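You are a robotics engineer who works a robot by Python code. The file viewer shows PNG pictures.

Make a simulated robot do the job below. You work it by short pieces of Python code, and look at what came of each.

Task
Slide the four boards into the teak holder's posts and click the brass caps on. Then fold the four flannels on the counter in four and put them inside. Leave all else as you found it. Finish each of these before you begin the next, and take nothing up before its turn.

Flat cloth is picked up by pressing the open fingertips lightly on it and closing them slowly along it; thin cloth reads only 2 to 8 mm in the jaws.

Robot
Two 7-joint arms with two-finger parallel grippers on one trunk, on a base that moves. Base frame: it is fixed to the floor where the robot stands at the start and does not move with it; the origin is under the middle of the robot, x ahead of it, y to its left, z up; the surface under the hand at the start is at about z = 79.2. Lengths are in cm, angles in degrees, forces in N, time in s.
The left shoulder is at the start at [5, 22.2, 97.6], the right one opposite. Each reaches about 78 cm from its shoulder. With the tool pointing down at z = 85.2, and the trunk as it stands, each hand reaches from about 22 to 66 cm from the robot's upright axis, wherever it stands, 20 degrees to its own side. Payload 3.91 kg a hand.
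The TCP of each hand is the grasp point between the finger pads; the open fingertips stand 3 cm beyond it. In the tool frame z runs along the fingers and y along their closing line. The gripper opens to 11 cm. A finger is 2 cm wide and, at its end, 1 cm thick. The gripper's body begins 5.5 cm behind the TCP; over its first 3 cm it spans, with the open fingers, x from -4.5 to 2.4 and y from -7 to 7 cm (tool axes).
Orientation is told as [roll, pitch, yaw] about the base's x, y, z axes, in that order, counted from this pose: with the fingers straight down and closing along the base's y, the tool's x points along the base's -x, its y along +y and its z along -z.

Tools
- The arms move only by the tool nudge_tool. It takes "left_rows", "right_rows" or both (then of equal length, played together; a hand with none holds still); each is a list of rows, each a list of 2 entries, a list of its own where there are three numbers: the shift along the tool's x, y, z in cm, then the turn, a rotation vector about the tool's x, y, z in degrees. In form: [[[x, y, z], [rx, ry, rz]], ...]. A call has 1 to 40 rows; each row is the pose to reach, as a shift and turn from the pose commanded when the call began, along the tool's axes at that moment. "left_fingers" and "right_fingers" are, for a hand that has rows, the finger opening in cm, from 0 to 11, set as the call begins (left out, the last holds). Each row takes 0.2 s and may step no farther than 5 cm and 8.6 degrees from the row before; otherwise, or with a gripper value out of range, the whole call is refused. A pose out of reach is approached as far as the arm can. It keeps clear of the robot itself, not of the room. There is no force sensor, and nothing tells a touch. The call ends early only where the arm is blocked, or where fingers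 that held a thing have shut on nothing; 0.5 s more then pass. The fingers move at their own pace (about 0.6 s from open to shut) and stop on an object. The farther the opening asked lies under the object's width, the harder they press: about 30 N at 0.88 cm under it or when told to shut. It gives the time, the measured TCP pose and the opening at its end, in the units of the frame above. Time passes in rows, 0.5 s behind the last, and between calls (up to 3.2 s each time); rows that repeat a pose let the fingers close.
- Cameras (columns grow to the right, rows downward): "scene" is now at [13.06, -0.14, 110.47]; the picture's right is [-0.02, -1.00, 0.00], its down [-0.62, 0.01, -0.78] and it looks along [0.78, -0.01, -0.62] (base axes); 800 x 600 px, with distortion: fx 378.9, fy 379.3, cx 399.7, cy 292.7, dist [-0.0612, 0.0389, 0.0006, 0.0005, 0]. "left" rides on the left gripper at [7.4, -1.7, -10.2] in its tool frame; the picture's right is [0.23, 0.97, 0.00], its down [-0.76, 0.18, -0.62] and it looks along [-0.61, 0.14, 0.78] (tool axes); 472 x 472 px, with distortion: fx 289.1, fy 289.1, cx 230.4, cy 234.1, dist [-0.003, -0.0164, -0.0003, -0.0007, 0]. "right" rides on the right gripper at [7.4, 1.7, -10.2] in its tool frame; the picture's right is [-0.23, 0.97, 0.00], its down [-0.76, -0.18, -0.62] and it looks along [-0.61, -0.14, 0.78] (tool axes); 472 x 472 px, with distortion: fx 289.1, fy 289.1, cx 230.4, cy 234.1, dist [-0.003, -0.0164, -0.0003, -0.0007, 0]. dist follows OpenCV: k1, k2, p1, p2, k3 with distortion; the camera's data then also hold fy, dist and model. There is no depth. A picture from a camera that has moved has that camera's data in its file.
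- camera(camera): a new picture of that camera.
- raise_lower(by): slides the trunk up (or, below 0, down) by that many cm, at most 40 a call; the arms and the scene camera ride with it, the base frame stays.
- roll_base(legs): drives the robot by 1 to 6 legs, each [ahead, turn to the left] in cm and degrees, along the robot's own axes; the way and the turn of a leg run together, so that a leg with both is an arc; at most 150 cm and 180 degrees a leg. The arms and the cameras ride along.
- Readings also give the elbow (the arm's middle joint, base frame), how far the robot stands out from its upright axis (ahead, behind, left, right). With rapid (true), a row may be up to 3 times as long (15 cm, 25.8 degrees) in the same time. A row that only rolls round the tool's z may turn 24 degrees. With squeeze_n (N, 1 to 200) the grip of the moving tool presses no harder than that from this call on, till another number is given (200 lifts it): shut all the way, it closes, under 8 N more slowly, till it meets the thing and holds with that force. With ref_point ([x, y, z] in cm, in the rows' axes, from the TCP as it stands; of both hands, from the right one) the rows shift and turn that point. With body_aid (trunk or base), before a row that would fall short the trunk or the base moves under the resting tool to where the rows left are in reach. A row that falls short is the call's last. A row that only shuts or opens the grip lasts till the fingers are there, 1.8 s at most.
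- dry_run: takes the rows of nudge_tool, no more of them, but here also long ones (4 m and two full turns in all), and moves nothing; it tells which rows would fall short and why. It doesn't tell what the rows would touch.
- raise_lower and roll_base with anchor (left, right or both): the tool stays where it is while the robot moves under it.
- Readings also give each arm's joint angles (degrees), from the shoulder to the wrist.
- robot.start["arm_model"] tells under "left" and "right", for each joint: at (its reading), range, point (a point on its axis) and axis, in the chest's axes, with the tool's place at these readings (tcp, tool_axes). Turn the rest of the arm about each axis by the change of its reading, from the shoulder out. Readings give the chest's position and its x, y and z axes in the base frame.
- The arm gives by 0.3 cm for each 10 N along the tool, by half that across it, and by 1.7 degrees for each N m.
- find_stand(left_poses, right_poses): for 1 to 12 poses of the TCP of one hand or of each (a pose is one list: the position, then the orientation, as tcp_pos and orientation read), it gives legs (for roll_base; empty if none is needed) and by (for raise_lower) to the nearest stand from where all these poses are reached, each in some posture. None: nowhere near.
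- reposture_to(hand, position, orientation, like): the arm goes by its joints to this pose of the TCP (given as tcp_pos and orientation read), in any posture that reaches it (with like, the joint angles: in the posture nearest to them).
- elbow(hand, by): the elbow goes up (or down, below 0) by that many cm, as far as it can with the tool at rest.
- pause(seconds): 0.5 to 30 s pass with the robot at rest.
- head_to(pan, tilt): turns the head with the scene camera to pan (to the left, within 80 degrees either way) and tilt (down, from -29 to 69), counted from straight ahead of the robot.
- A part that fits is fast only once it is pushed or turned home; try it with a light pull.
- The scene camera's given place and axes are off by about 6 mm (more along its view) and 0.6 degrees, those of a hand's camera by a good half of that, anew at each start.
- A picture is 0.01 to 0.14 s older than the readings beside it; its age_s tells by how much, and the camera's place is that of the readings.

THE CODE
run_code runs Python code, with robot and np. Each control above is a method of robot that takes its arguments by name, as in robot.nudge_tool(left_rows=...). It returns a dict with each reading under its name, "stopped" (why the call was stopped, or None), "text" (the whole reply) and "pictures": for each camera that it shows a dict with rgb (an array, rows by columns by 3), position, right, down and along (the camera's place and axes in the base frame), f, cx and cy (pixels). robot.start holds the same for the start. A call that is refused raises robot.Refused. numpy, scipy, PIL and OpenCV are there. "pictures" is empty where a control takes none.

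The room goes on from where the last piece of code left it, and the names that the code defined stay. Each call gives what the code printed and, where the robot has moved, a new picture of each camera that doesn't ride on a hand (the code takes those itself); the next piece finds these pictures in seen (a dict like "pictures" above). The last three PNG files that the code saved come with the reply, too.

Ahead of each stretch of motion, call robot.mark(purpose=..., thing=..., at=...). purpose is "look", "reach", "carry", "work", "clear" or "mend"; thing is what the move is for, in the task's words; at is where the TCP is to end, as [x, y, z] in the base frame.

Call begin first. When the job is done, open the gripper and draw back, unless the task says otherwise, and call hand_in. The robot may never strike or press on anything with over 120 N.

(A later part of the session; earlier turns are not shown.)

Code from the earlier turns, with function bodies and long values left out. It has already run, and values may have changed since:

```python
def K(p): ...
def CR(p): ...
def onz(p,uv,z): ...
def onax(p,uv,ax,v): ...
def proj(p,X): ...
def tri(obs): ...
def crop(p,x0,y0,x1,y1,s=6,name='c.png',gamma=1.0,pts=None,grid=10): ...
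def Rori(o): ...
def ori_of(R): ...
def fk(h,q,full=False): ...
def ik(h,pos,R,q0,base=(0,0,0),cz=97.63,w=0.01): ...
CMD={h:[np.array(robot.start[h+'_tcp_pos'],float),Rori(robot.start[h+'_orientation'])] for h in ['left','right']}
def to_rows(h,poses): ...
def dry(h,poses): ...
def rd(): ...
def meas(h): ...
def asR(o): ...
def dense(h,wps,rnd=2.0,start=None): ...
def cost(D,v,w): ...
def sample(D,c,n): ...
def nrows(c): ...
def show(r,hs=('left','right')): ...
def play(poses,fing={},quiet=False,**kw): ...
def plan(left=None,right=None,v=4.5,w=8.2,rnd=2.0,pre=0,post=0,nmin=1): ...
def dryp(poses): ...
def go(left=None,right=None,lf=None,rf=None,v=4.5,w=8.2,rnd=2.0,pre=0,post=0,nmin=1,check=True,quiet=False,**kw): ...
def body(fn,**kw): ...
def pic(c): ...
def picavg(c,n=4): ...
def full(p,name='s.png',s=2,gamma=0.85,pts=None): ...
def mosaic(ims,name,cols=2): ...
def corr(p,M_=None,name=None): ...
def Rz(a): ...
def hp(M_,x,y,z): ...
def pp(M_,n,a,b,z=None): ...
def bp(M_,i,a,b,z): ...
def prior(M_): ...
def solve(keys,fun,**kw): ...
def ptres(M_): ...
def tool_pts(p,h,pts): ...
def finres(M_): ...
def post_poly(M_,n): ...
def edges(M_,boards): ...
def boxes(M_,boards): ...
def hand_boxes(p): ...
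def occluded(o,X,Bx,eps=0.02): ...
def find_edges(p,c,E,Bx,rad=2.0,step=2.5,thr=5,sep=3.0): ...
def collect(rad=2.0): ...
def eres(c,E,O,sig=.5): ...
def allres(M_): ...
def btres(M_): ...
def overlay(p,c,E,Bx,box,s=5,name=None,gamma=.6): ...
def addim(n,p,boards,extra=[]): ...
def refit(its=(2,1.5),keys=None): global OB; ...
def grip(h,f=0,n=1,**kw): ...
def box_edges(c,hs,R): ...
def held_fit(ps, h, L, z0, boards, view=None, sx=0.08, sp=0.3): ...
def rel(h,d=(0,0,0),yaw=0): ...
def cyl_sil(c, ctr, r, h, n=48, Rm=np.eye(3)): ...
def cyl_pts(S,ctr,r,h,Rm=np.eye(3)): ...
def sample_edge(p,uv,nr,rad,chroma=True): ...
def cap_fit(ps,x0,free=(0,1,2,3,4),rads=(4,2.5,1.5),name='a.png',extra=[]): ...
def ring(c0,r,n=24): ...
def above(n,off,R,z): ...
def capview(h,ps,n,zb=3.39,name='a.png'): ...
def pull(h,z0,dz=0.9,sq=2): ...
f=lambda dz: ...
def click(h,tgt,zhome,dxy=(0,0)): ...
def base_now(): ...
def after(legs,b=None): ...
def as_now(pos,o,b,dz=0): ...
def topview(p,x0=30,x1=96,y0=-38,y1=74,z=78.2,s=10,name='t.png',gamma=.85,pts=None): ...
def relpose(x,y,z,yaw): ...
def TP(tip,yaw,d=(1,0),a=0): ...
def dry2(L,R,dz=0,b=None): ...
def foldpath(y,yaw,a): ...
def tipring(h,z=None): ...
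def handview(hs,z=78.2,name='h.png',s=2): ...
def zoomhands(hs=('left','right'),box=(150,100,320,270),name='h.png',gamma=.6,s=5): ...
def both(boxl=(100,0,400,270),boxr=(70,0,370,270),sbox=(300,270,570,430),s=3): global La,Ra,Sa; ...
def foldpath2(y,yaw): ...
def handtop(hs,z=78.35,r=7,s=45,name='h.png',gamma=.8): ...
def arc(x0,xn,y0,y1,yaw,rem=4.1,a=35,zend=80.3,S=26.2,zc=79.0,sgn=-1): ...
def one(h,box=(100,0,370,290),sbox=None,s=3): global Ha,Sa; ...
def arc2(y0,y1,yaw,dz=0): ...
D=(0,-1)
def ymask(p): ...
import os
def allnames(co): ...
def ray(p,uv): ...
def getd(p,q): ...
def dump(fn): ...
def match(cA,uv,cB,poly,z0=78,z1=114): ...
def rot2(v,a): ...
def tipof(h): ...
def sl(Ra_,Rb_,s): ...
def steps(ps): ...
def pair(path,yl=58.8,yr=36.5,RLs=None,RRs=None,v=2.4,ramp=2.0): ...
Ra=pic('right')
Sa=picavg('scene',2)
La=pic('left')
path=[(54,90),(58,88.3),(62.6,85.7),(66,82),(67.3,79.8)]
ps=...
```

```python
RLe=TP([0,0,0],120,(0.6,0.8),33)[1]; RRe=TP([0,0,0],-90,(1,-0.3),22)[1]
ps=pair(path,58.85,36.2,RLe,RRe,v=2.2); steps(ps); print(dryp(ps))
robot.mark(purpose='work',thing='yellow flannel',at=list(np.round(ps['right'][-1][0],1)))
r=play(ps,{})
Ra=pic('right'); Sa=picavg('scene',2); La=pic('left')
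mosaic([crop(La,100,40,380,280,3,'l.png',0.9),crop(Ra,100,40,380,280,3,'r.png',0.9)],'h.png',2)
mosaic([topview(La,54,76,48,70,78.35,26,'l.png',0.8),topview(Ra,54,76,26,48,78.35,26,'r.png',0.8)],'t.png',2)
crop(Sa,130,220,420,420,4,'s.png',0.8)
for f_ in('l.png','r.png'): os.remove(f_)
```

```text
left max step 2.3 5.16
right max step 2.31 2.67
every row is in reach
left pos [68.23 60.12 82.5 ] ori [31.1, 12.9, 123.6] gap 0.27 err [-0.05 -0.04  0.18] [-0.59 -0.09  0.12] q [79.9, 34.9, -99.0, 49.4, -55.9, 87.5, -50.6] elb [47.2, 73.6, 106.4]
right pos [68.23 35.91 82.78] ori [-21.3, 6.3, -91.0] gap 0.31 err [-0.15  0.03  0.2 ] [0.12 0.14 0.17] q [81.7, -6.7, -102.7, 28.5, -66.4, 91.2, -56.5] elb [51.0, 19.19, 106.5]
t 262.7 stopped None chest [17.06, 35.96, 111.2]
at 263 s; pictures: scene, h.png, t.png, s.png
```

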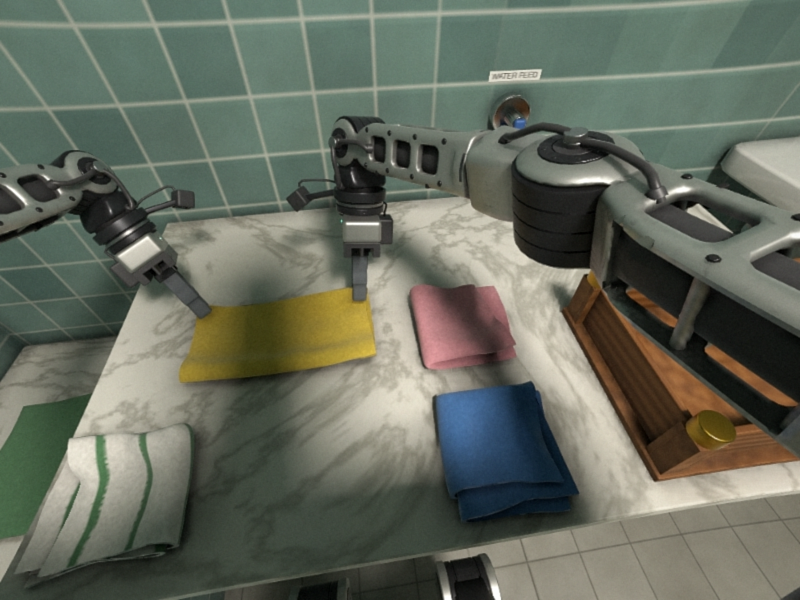

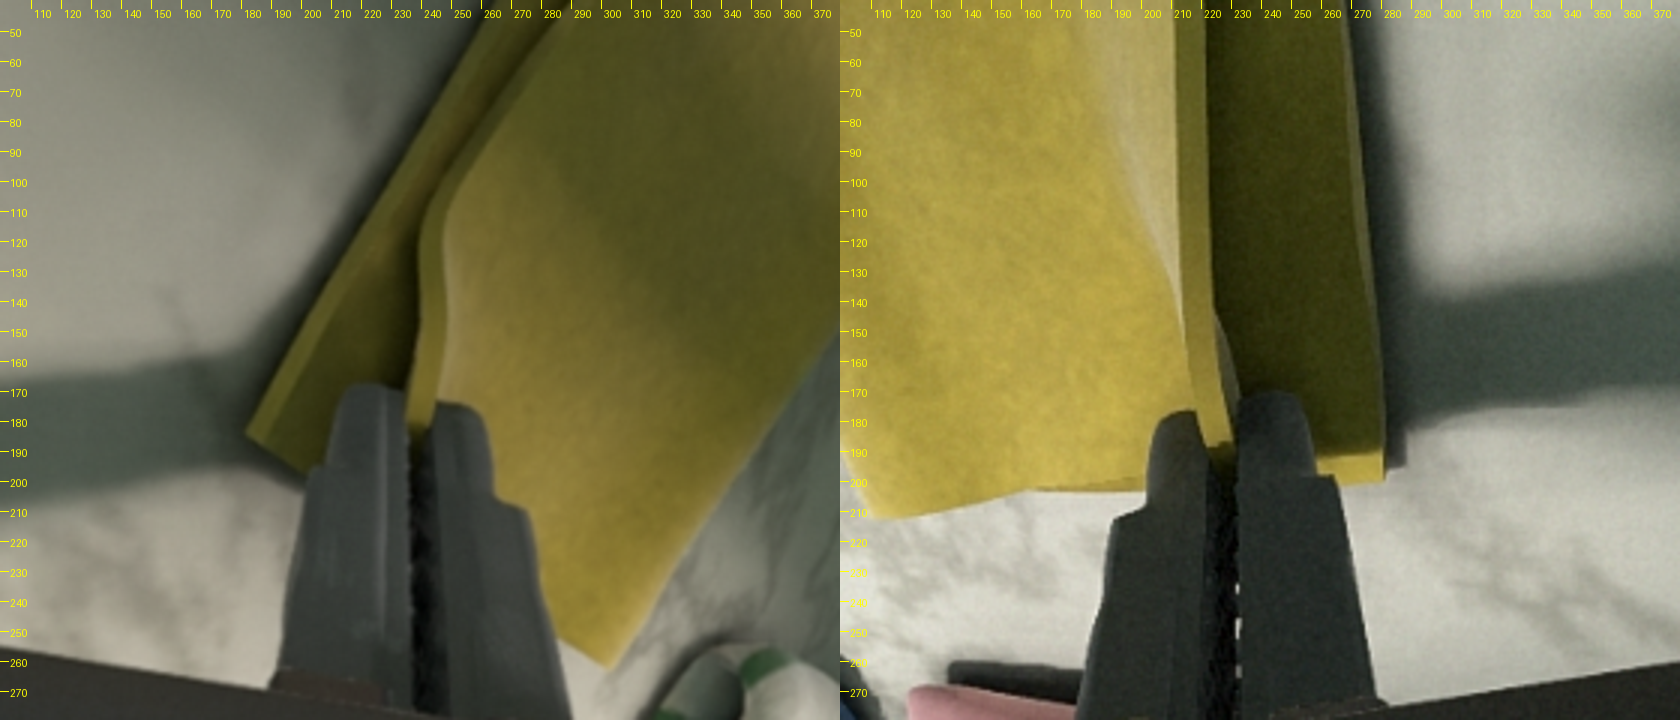

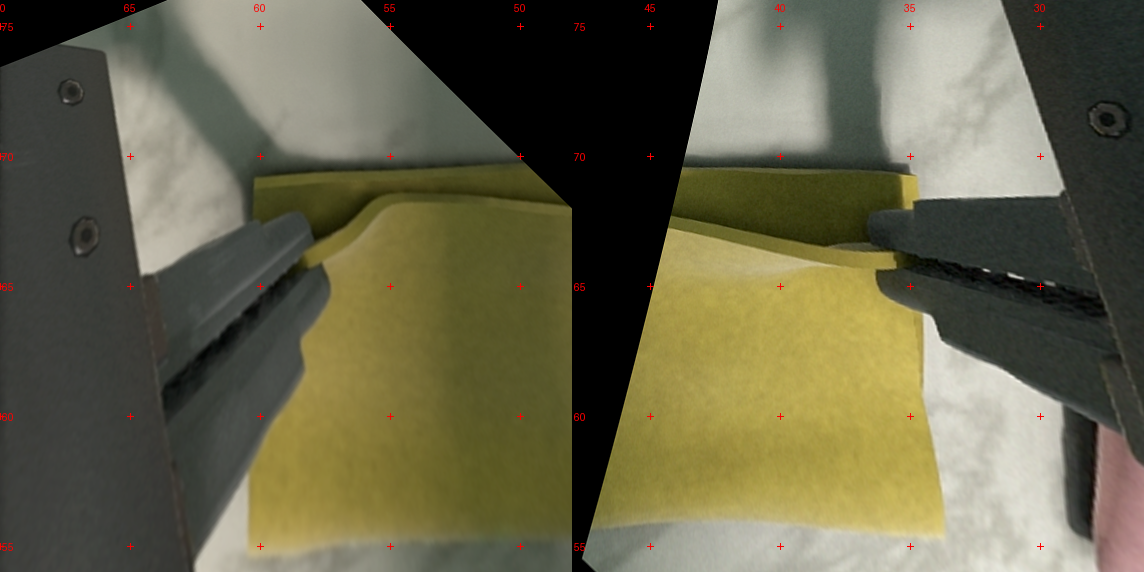

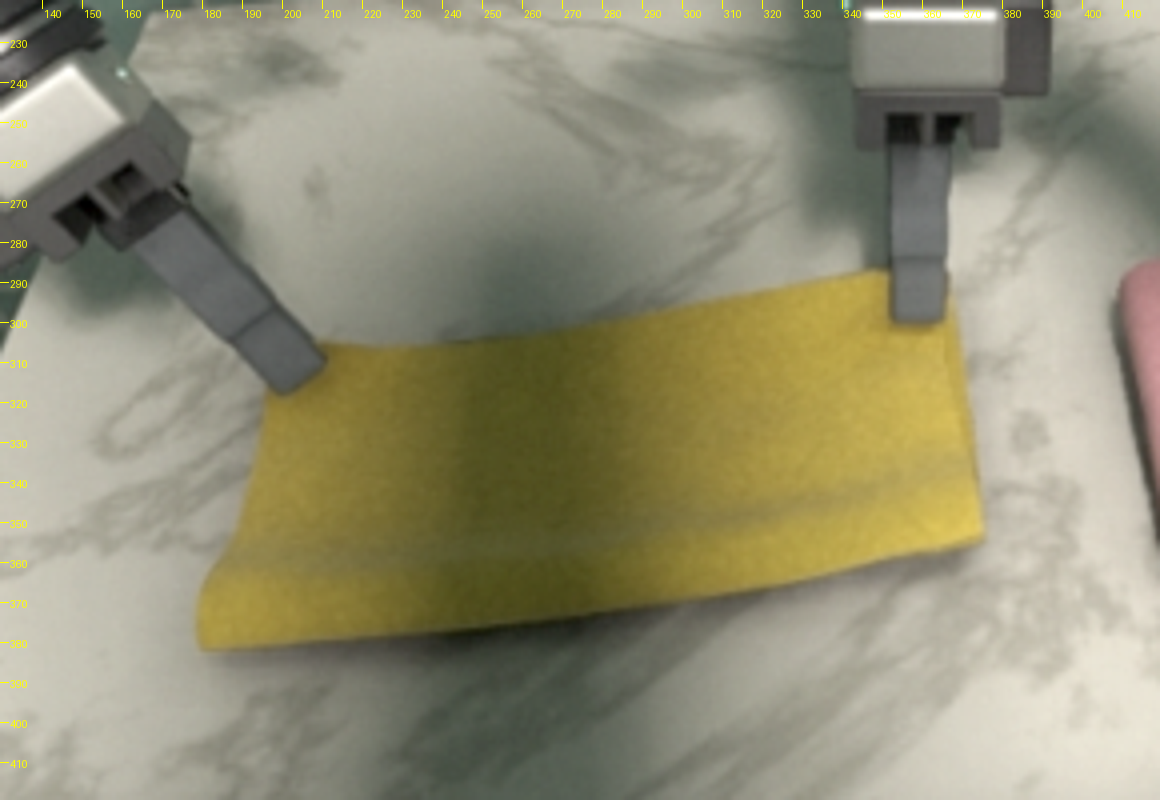

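```python
robot.mark(purpose='clear',thing='yellow flannel',at=[70,36,86])
L_=[TP([69.4,60.2,80.3],124,(0.6,0.8),22),TP([69.6,60.2,83.5],130,(0.6,0.8),14)]
R_=[TP([69.8,36.1,80.0],-90,(1,-0.3),8),TP([69.8,35.6,83.5],-98,(1,-0.3),2)]
r=go(left=L_,right=R_,lf=3.2,rf=3.2,v=1.6,rnd=1,pre=1,squeeze_n=200)
Sa=picavg('scene',3); Ra=pic('right'); La=pic('left')
mosaic([topview(La,54,76,44,66,78.6,26,'l.png',0.8),topview(Ra,54,76,28,50,78.6,26,'r.png',0.8)],'t.png',2)
topview(Sa,50,76,28,66,78.6,24,'s.png',0.8)
for f_ in('l.png','r.png'): os.remove(f_)
```

```text
left pos [69.95 60.8  86.6 ] ori [14.0, 3.7, 130.7] gap 3.16 err [-0.09  0.02  0.19] [-0.65 -0.09  0.3 ] q [90.9, 38.7, -104.7, 65.7, -68.9, 79.9, -26.5] elb [46.5, 75.3, 111.1]
right pos [69.81 35.64 86.77] ori [-2.1, 0.4, -97.9] gap 3.21 err [-0.09  0.07  0.27] [0.11 0.11 0.11] q [92.5, 2.8, -107.5, 57.3, -76.1, 77.5, -29.8] elb [51.9, 14.2, 111.9]
t 264.6 stopped None chest [17.08, 35.98, 111.2]
at 265 s; pictures: scene, t.png, s.png
```

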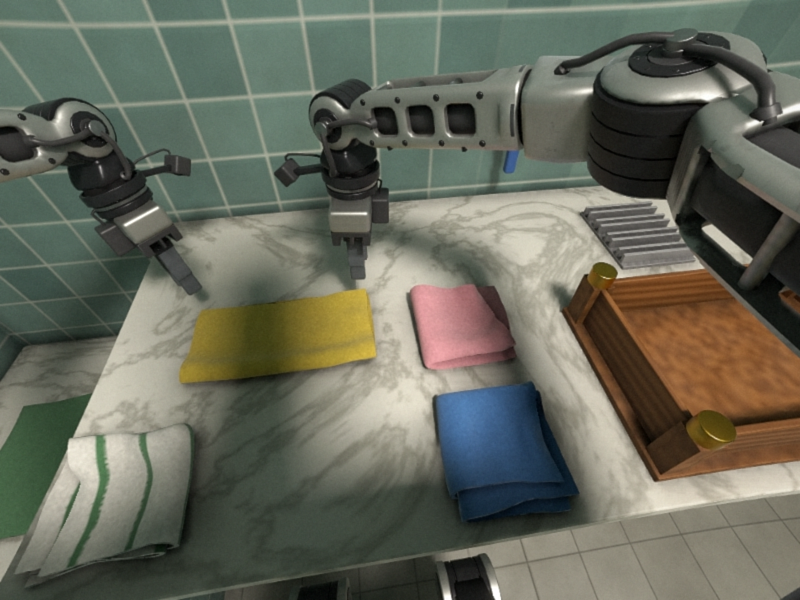

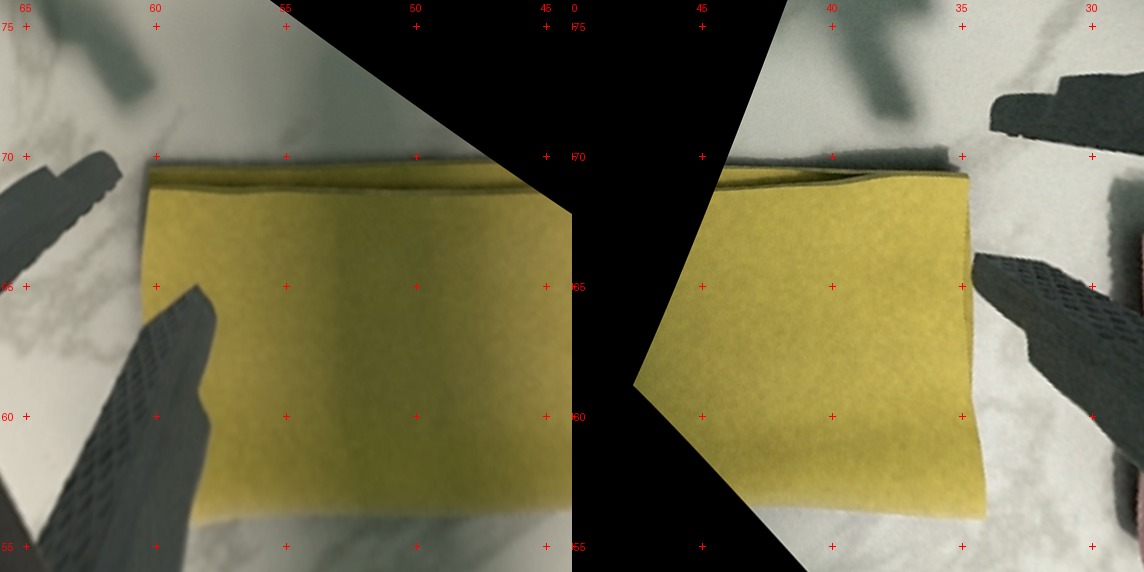

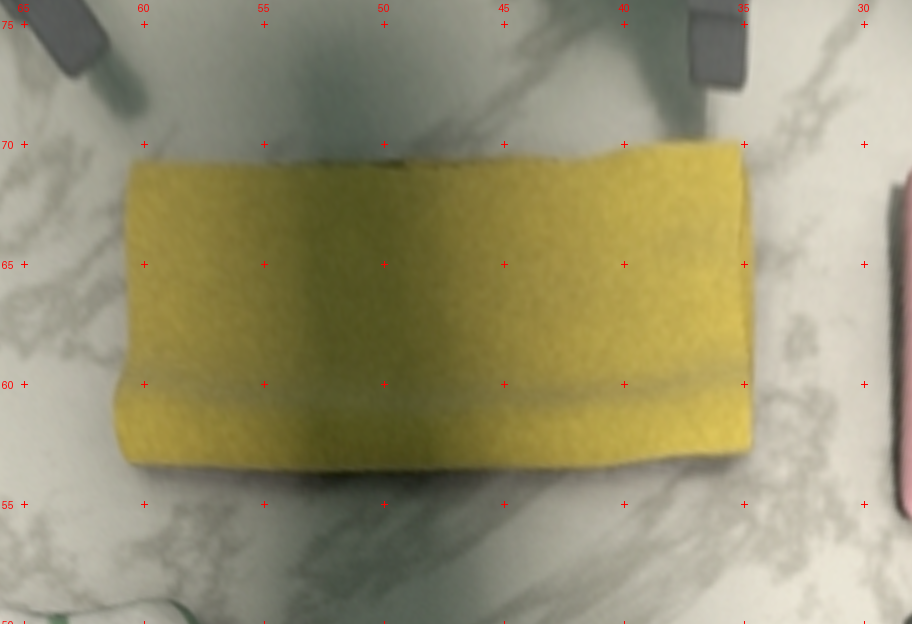

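```python
robot.mark(purpose='reach',thing='yellow flannel',at=[63,36,81])
L_=[TP([67,52,85],155,(0,1),3),TP([63.1,37.5,83.5],180,(0,-1),9),TP([63.1,36.45,80.5],180,(0,-1),10),TP([63.1,36.45,78.05],180,(0,-1),10)]
R_=[TP([60,24,87],-135),TP([45,20,87],-180)]
ps=plan(left=L_,right=R_,v=3.5,w=8.2,rnd=1.5)
for a_,b_ in zip(ps['left'],ps['right']): print(np.round(a_[0],1),round(ori_of(a_[1])[2]),np.round(b_[0],1),round(ori_of(b_[1])[2]))
print(dryp(ps))
```

```text
[69.7 60.  86.6] 133 [69.1 34.7 86.8] -101
[69.1 58.2 86.9] 138 [67.5 32.8 87.3] -107
[68.3 55.8 87.3] 144 [65.4 30.3 88.1] -115
[67.5 53.5 87.8] 151 [63.2 27.8 88.9] -123
[66.6 50.6 87.8] 158 [61.1 25.3 89.6] -131
[65.8 47.6 87.5] 163 [58.7 23.6 90. ] -139
[65.  44.5 87.2] 168 [56.  22.9 90. ] -147
[64.2 41.4 86.9] 173 [53.3 22.2 90. ] -155
[63.4 38.3 86.6] 178 [50.6 21.5 90. ] -163
[63.1 36.3 84.5] 180 [47.9 20.8 90. ] -171
[63.1 35.9 82.1] 180 [45.9 20.3 90. ] -177
[63.1 35.9 81. ] 180 [45. 20. 90.] 180
every row is in reach
at 265 s; pictures: scene
```

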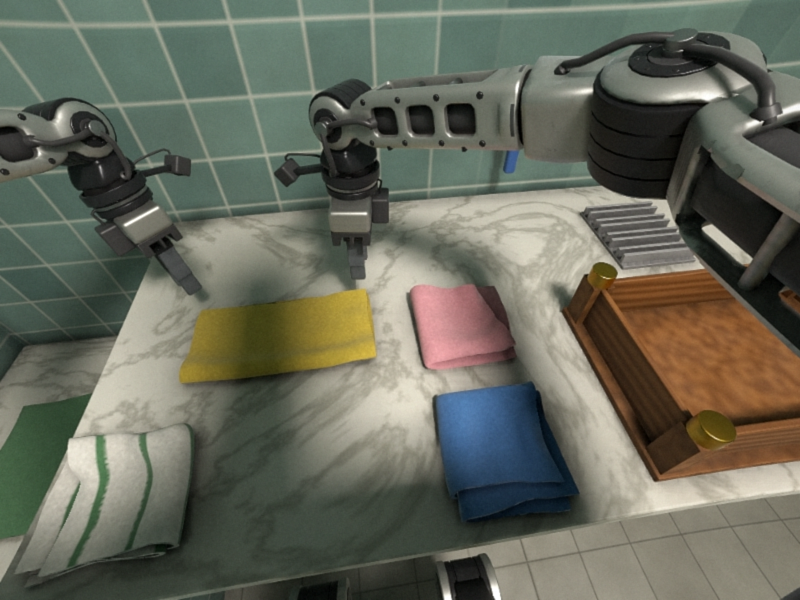

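```python
r=play(ps,{'left':4.2,'right':5})
La=picavg('left',2); Sa=picavg('scene',2)
crop(La,80,0,400,280,3,'l.png',0.9)
crop(Sa,250,200,450,400,5,'s.png',0.8)
Rb=picavg('right',3); full(Rb,'r.png')
```

```text
left pos [63.11 35.87 81.46] ori [-9.7, -0.2, -179.5] gap 4.17 err [ 0.01 -0.06  0.46] [-0.3  0.2  0.5] q [92.7, 0.1, -117.1, 72.1, -81.6, 74.4, 70.4] elb [51.8, 56.5, 111.8]
right pos [44.9  19.93 90.21] ori [-0.4, 0.1, 179.9] gap 5.02 err [-0.1  -0.07  0.21] [ 0.4 -0.1 -0.1] q [115.5, 47.3, -122.4, 140.2, -88.8, 68.3, 87.9] elb [41.9, -7.0, 119.6]
t 267.5 stopped None chest [17.03, 35.98, 111.35]
at 267 s; pictures: scene, l.png, s.png, r.png
```

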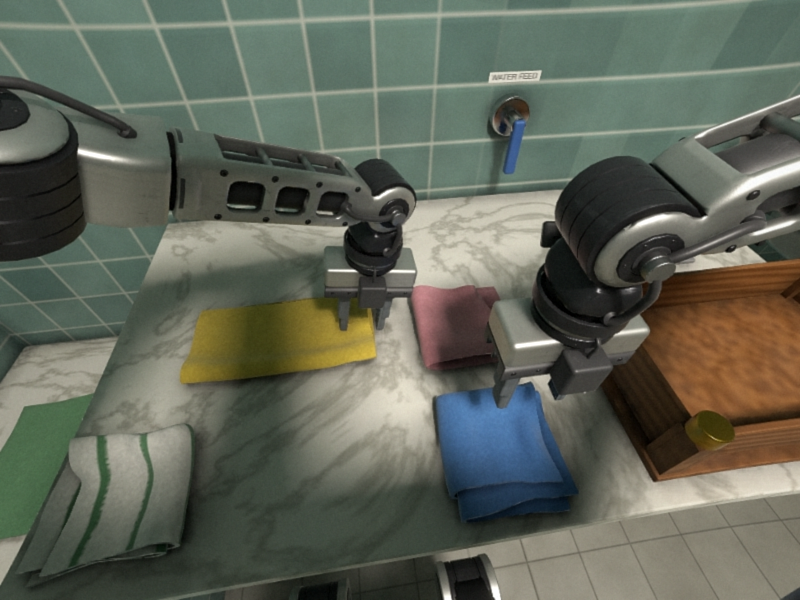

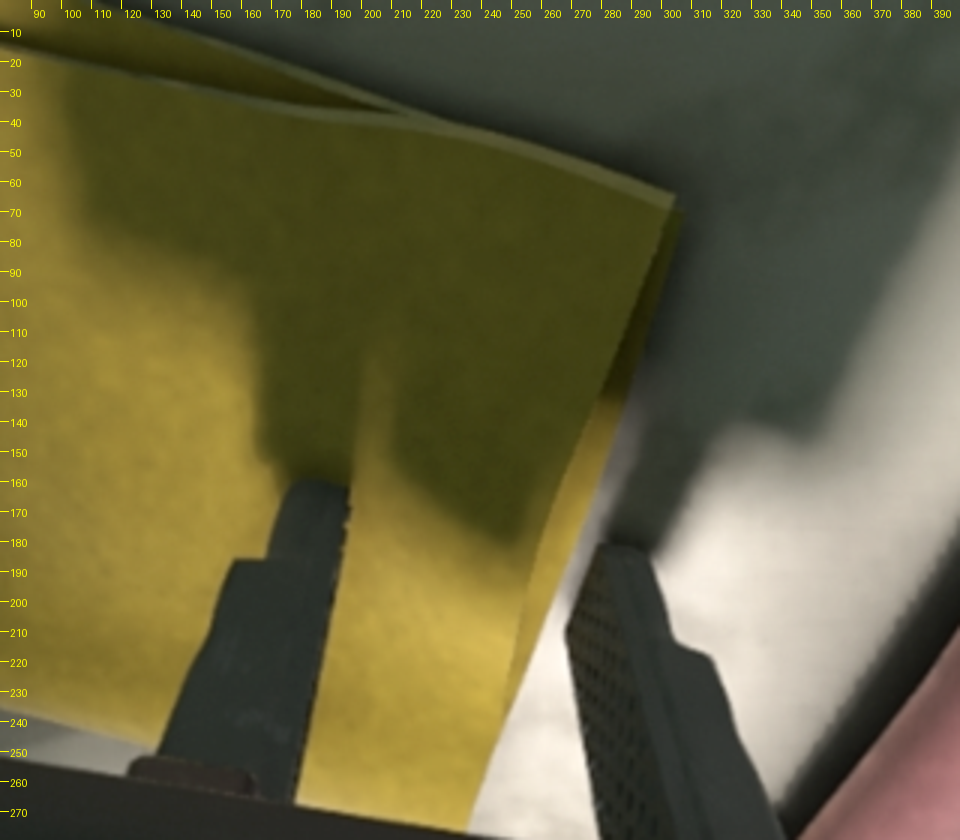

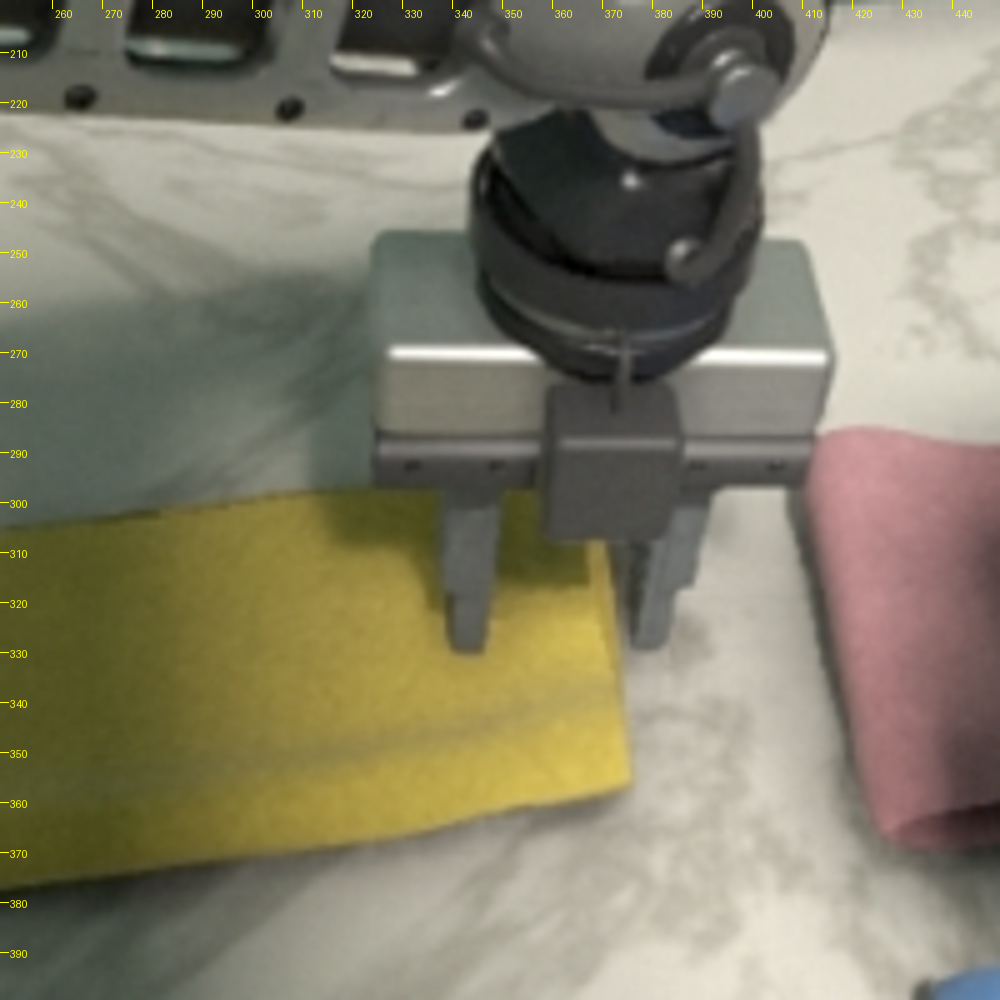

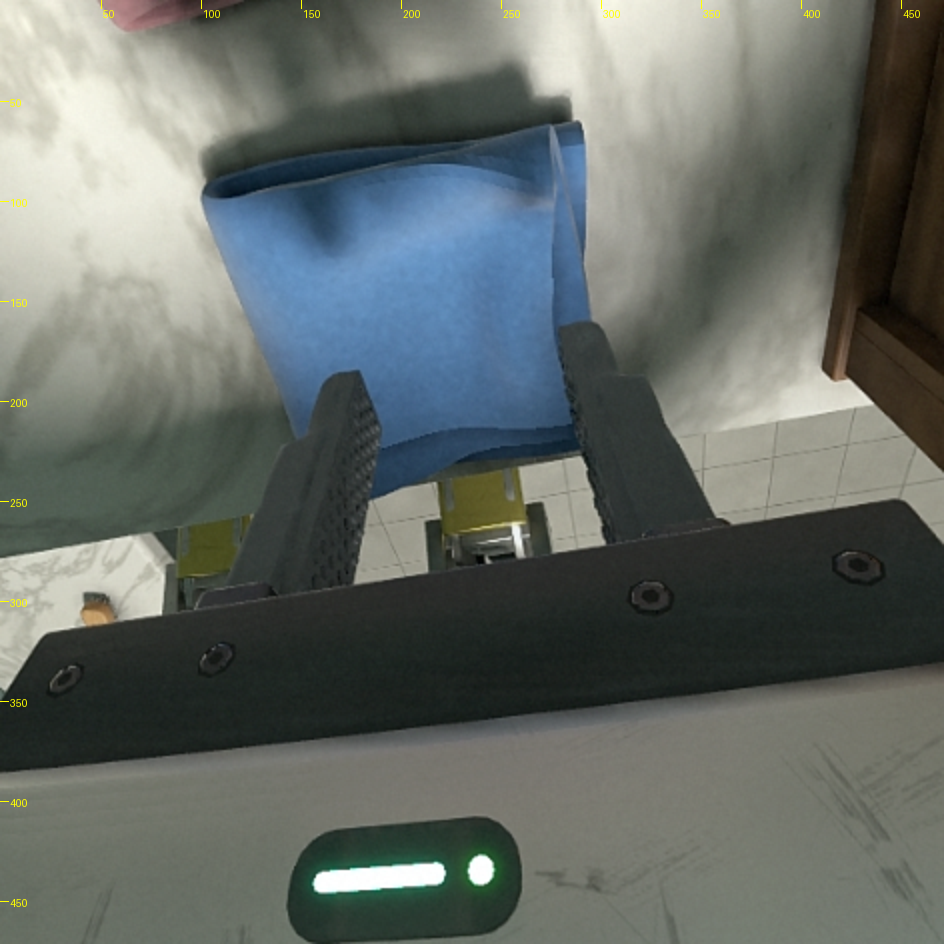

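```python
r=grip('left',0,squeeze_n=20)
La=picavg('left',2); Sa=picavg('scene',2)
crop(La,80,0,400,280,3,'l.png',0.8)
topview(Sa,50,76,28,66,78.6,24,'s.png',0.8)
```

```text
left pos [63.12 35.89 81.45] ori [-10.0, -0.1, -179.7] gap 1.29 err [ 0.02 -0.04  0.45] [-0.   0.1  0.3] q [92.7, 0.0, -117.2, 72.1, -81.8, 74.6, 70.3] elb [51.8, 56.4, 111.9]
t 268.8 stopped None chest [17.05, 35.98, 111.34]
at 269 s; pictures: scene, l.png, s.png
```

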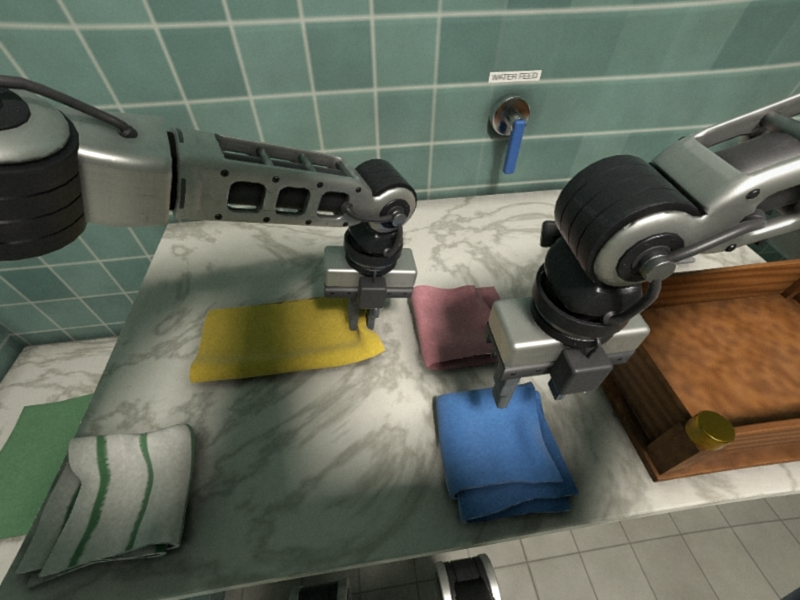

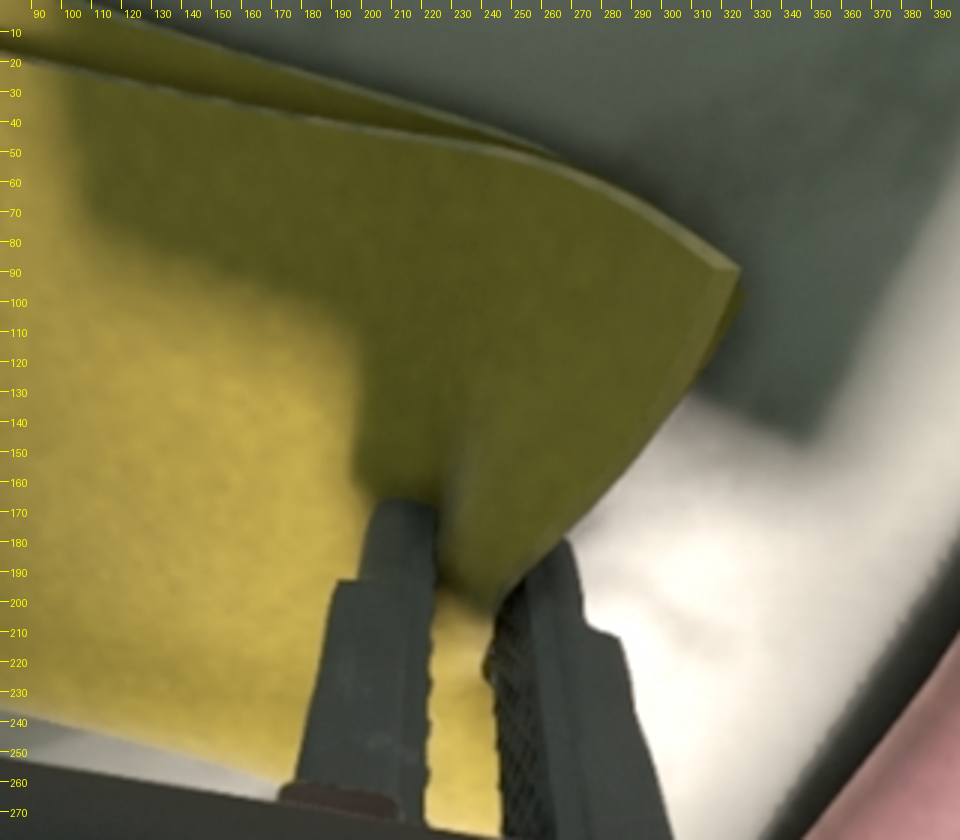

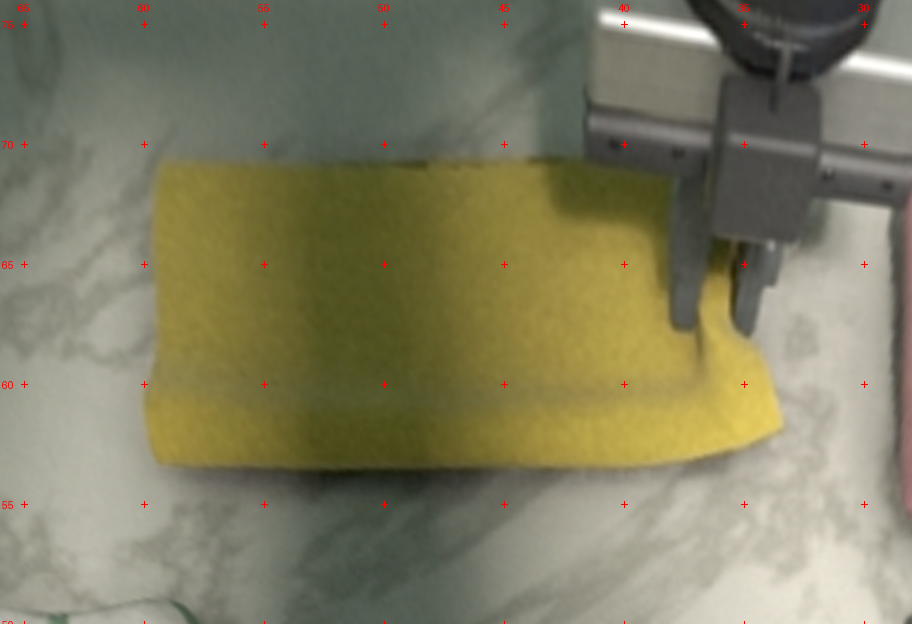

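```python
dump('arc2'); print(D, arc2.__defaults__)
```

```text
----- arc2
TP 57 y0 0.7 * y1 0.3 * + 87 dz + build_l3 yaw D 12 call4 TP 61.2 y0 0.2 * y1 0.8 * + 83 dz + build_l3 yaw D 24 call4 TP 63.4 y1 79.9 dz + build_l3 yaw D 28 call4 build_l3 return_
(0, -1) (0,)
at 269 s; pictures: none, as the robot has not moved
```

```python
x_=63.1
L_=[TP([x_,37.3,81.5],180,(0,-1),8),TP([x_,41,85.5],180,(0,-1),2),TP([x_,47,87.4],180,(0,1),9),TP([x_,52.5,85.8],180,(0,1),20),TP([x_,55.5,82.8],180,(0,1),28),TP([x_,56.5,80.9],180,(0,1),32)]
robot.mark(purpose='work',thing='yellow flannel',at=list(np.round(L_[-1][0],1)))
r=go(left=L_,v=2.6,rnd=2)
La=picavg('left',2); Sa=picavg('scene',2)
crop(La,40,0,400,280,3,'l.png',0.8)
crop(Sa,130,220,380,420,4,'s.png',0.8)
topview(La,54,76,44,66,79,30,'t.png',0.8)
```

```text
left pos [63.07 58.05 83.67] ori [32.2, 0.3, -179.5] gap 0.66 err [-0.03 -0.04  0.23] [-0.2 -0.3  0.5] q [83.5, 57.7, -102.9, 91.9, -63.0, 55.7, 21.4] elb [39.5, 82.3, 108.9]
t 271.9 stopped None chest [17.07, 35.97, 111.34]
at 272 s; pictures: scene, l.png, s.png, t.png
```

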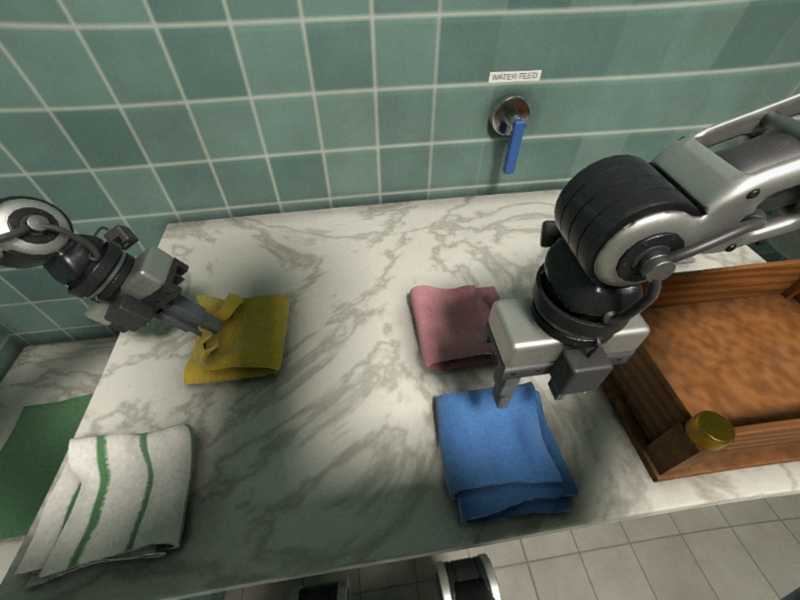

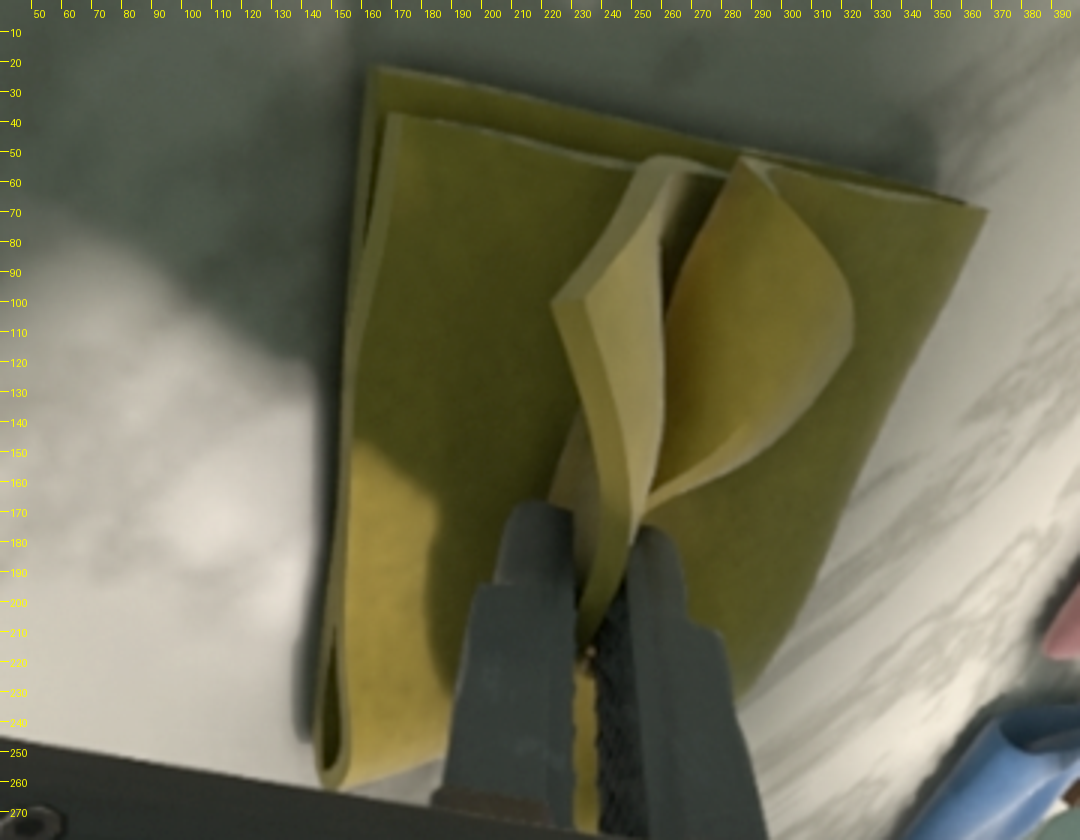

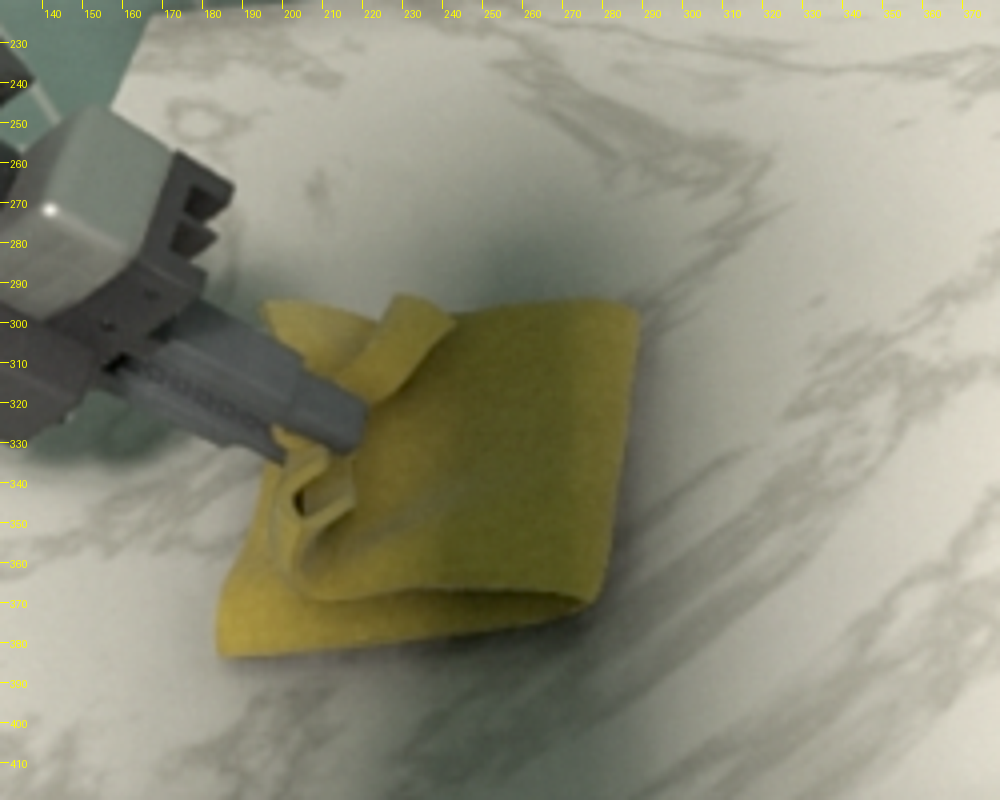

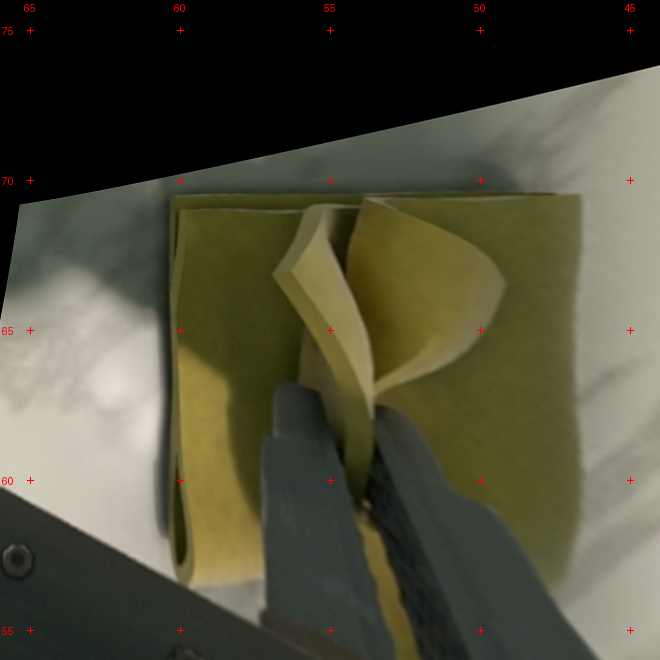

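```python
L_=[TP([x_,57.4,82.2],180,(0,1),46),TP([x_,58.0,81.6],180,(0,1),57)]
robot.mark(purpose='work',thing='yellow flannel',at=list(np.round(L_[-1][0],1)))
r=go(left=L_,v=2.0,rnd=1)
La=picavg('left',2); Sa=picavg('scene',2)
crop(La,40,0,400,280,3,'l.png',0.8)
crop(Sa,130,220,380,420,4,'s.png',0.8)
topview(La,54,76,44,66,79,30,'t.png',0.8)
```

```text
left pos [63.   60.47 83.47] ori [57.2, -0.1, -179.7] gap 0.66 err [-0.1  -0.05  0.24] [-0.2  0.1  0.3] q [68.8, 60.5, -93.1, 77.8, -32.1, 62.1, -10.9] elb [37.3, 83.1, 105.3]
t 273.9 stopped None chest [17.07, 35.98, 111.36]
at 274 s; pictures: scene, l.png, s.png, t.png
```

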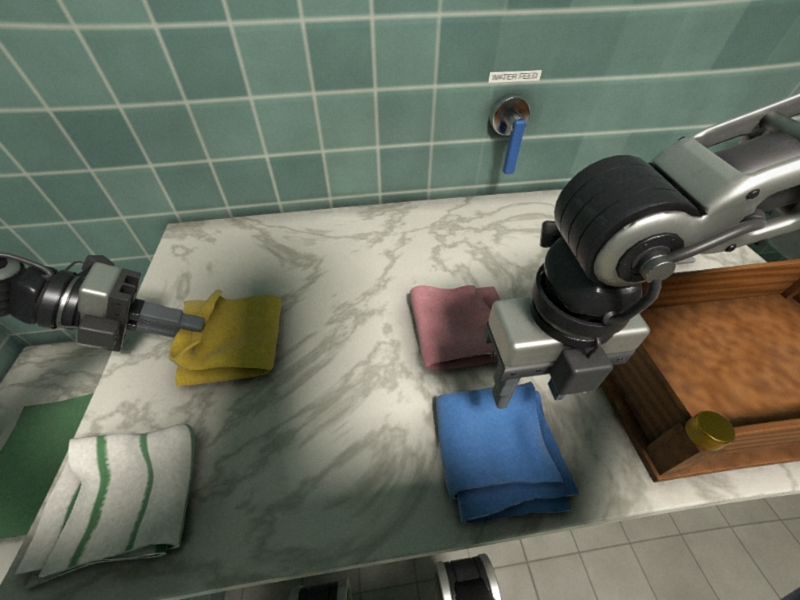

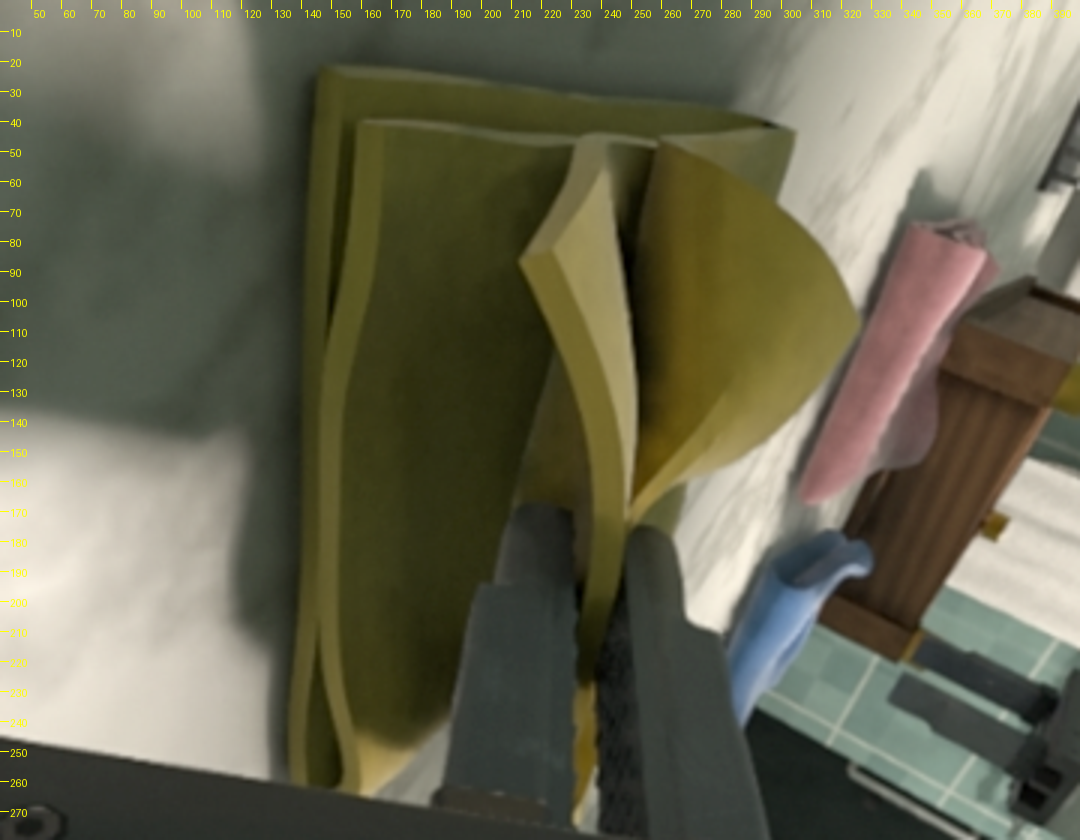

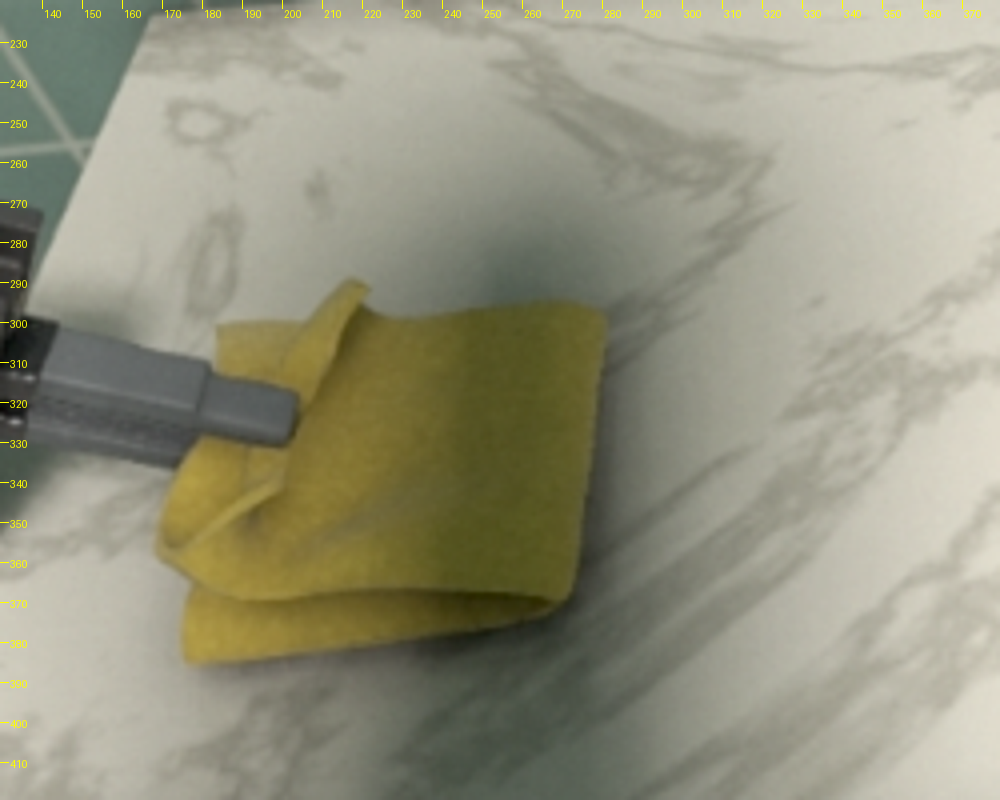

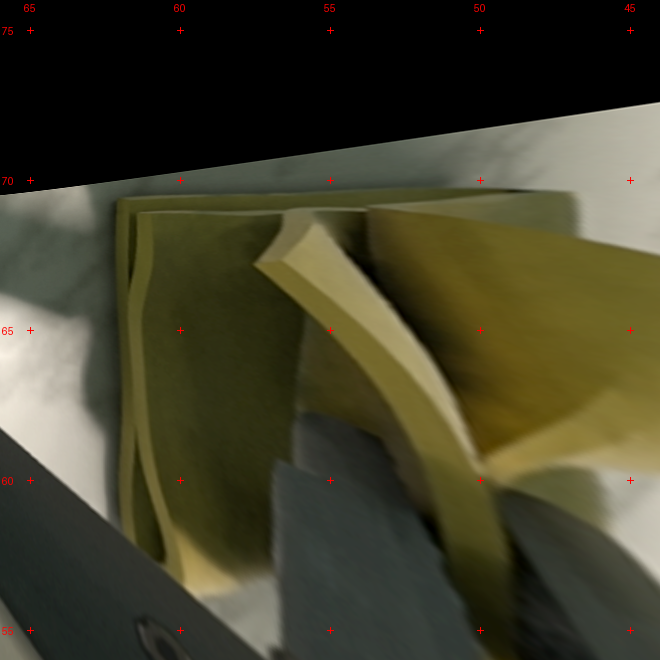

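```python
cs,cl=corr(Sa),corr(La)
print('inner far corner',tri([(cs,(184,301)),(cl,(214,86))]))
print('outer far corner',tri([(cs,(218,289)),(cl,(326,107))]))
print('bottom far-left',onz(cl,(146,22),78.2),' 2nd',onz(cl,(159,40),78.8))
print('crease far',tri([(cs,(280,298)),(cl,(304,43))]))
print('crease near',onz(cs,(272,368),79),'bottom near-left',onz(cs,(176,385),78.6))
print('near top corner',[np.round(onz(cs,(169,357),z_),1) for z_ in(80,81,82,83)])
```

```text
inner far corner (array([68.36, 61.64, 81.84]), [array([-0.4,  0.8]), array([ 3. , -2.7])])
outer far corner (array([67.87, 55.78, 84.17]), [array([-0. ,  0.1]), array([ 0.3, -0.2])])
bottom far-left [69.28 61.29 78.2 ]  2nd [68.87 61.21 78.8 ]
crease far (array([69.56, 48.31, 79.32]), [array([ 0.1, -0.8]), array([-1.7,  1.2])])
crease near [57.17 48.65 79.  ] bottom near-left [56.54 61.25 78.6 ]
near top corner [array([60.2, 62.4, 80. ]), array([59.4, 61.8, 81. ]), array([58.7, 61.2, 82. ]), array([58. , 60.5, 83. ])]
at 274 s; pictures: none, as the robot has not moved
```

```python
robot.mark(purpose='clear',thing='yellow flannel',at=[63,64,84])
r=go(left=[TP([x_,58.2,81.6],180,(0,1),47)],lf=4.4,v=2,nmin=2,squeeze_n=200)
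La=picavg('left',2); Sa=picavg('scene',2)
crop(La,40,0,400,280,3,'l.png',0.8)
crop(Sa,130,220,380,420,4,'s.png',0.8)
```

```text
left pos [62.9  60.38 83.83] ori [47.2, 0.1, -179.6] gap 4.35 err [-0.2  -0.01  0.18] [-0.2 -0.1  0.4] q [75.2, 61.6, -97.1, 84.1, -43.7, 58.4, 0.3] elb [37.39, 83.4, 107.1]
t 274.7 stopped None chest [17.07, 35.98, 111.35]
at 275 s; pictures: scene, l.png, s.png
```

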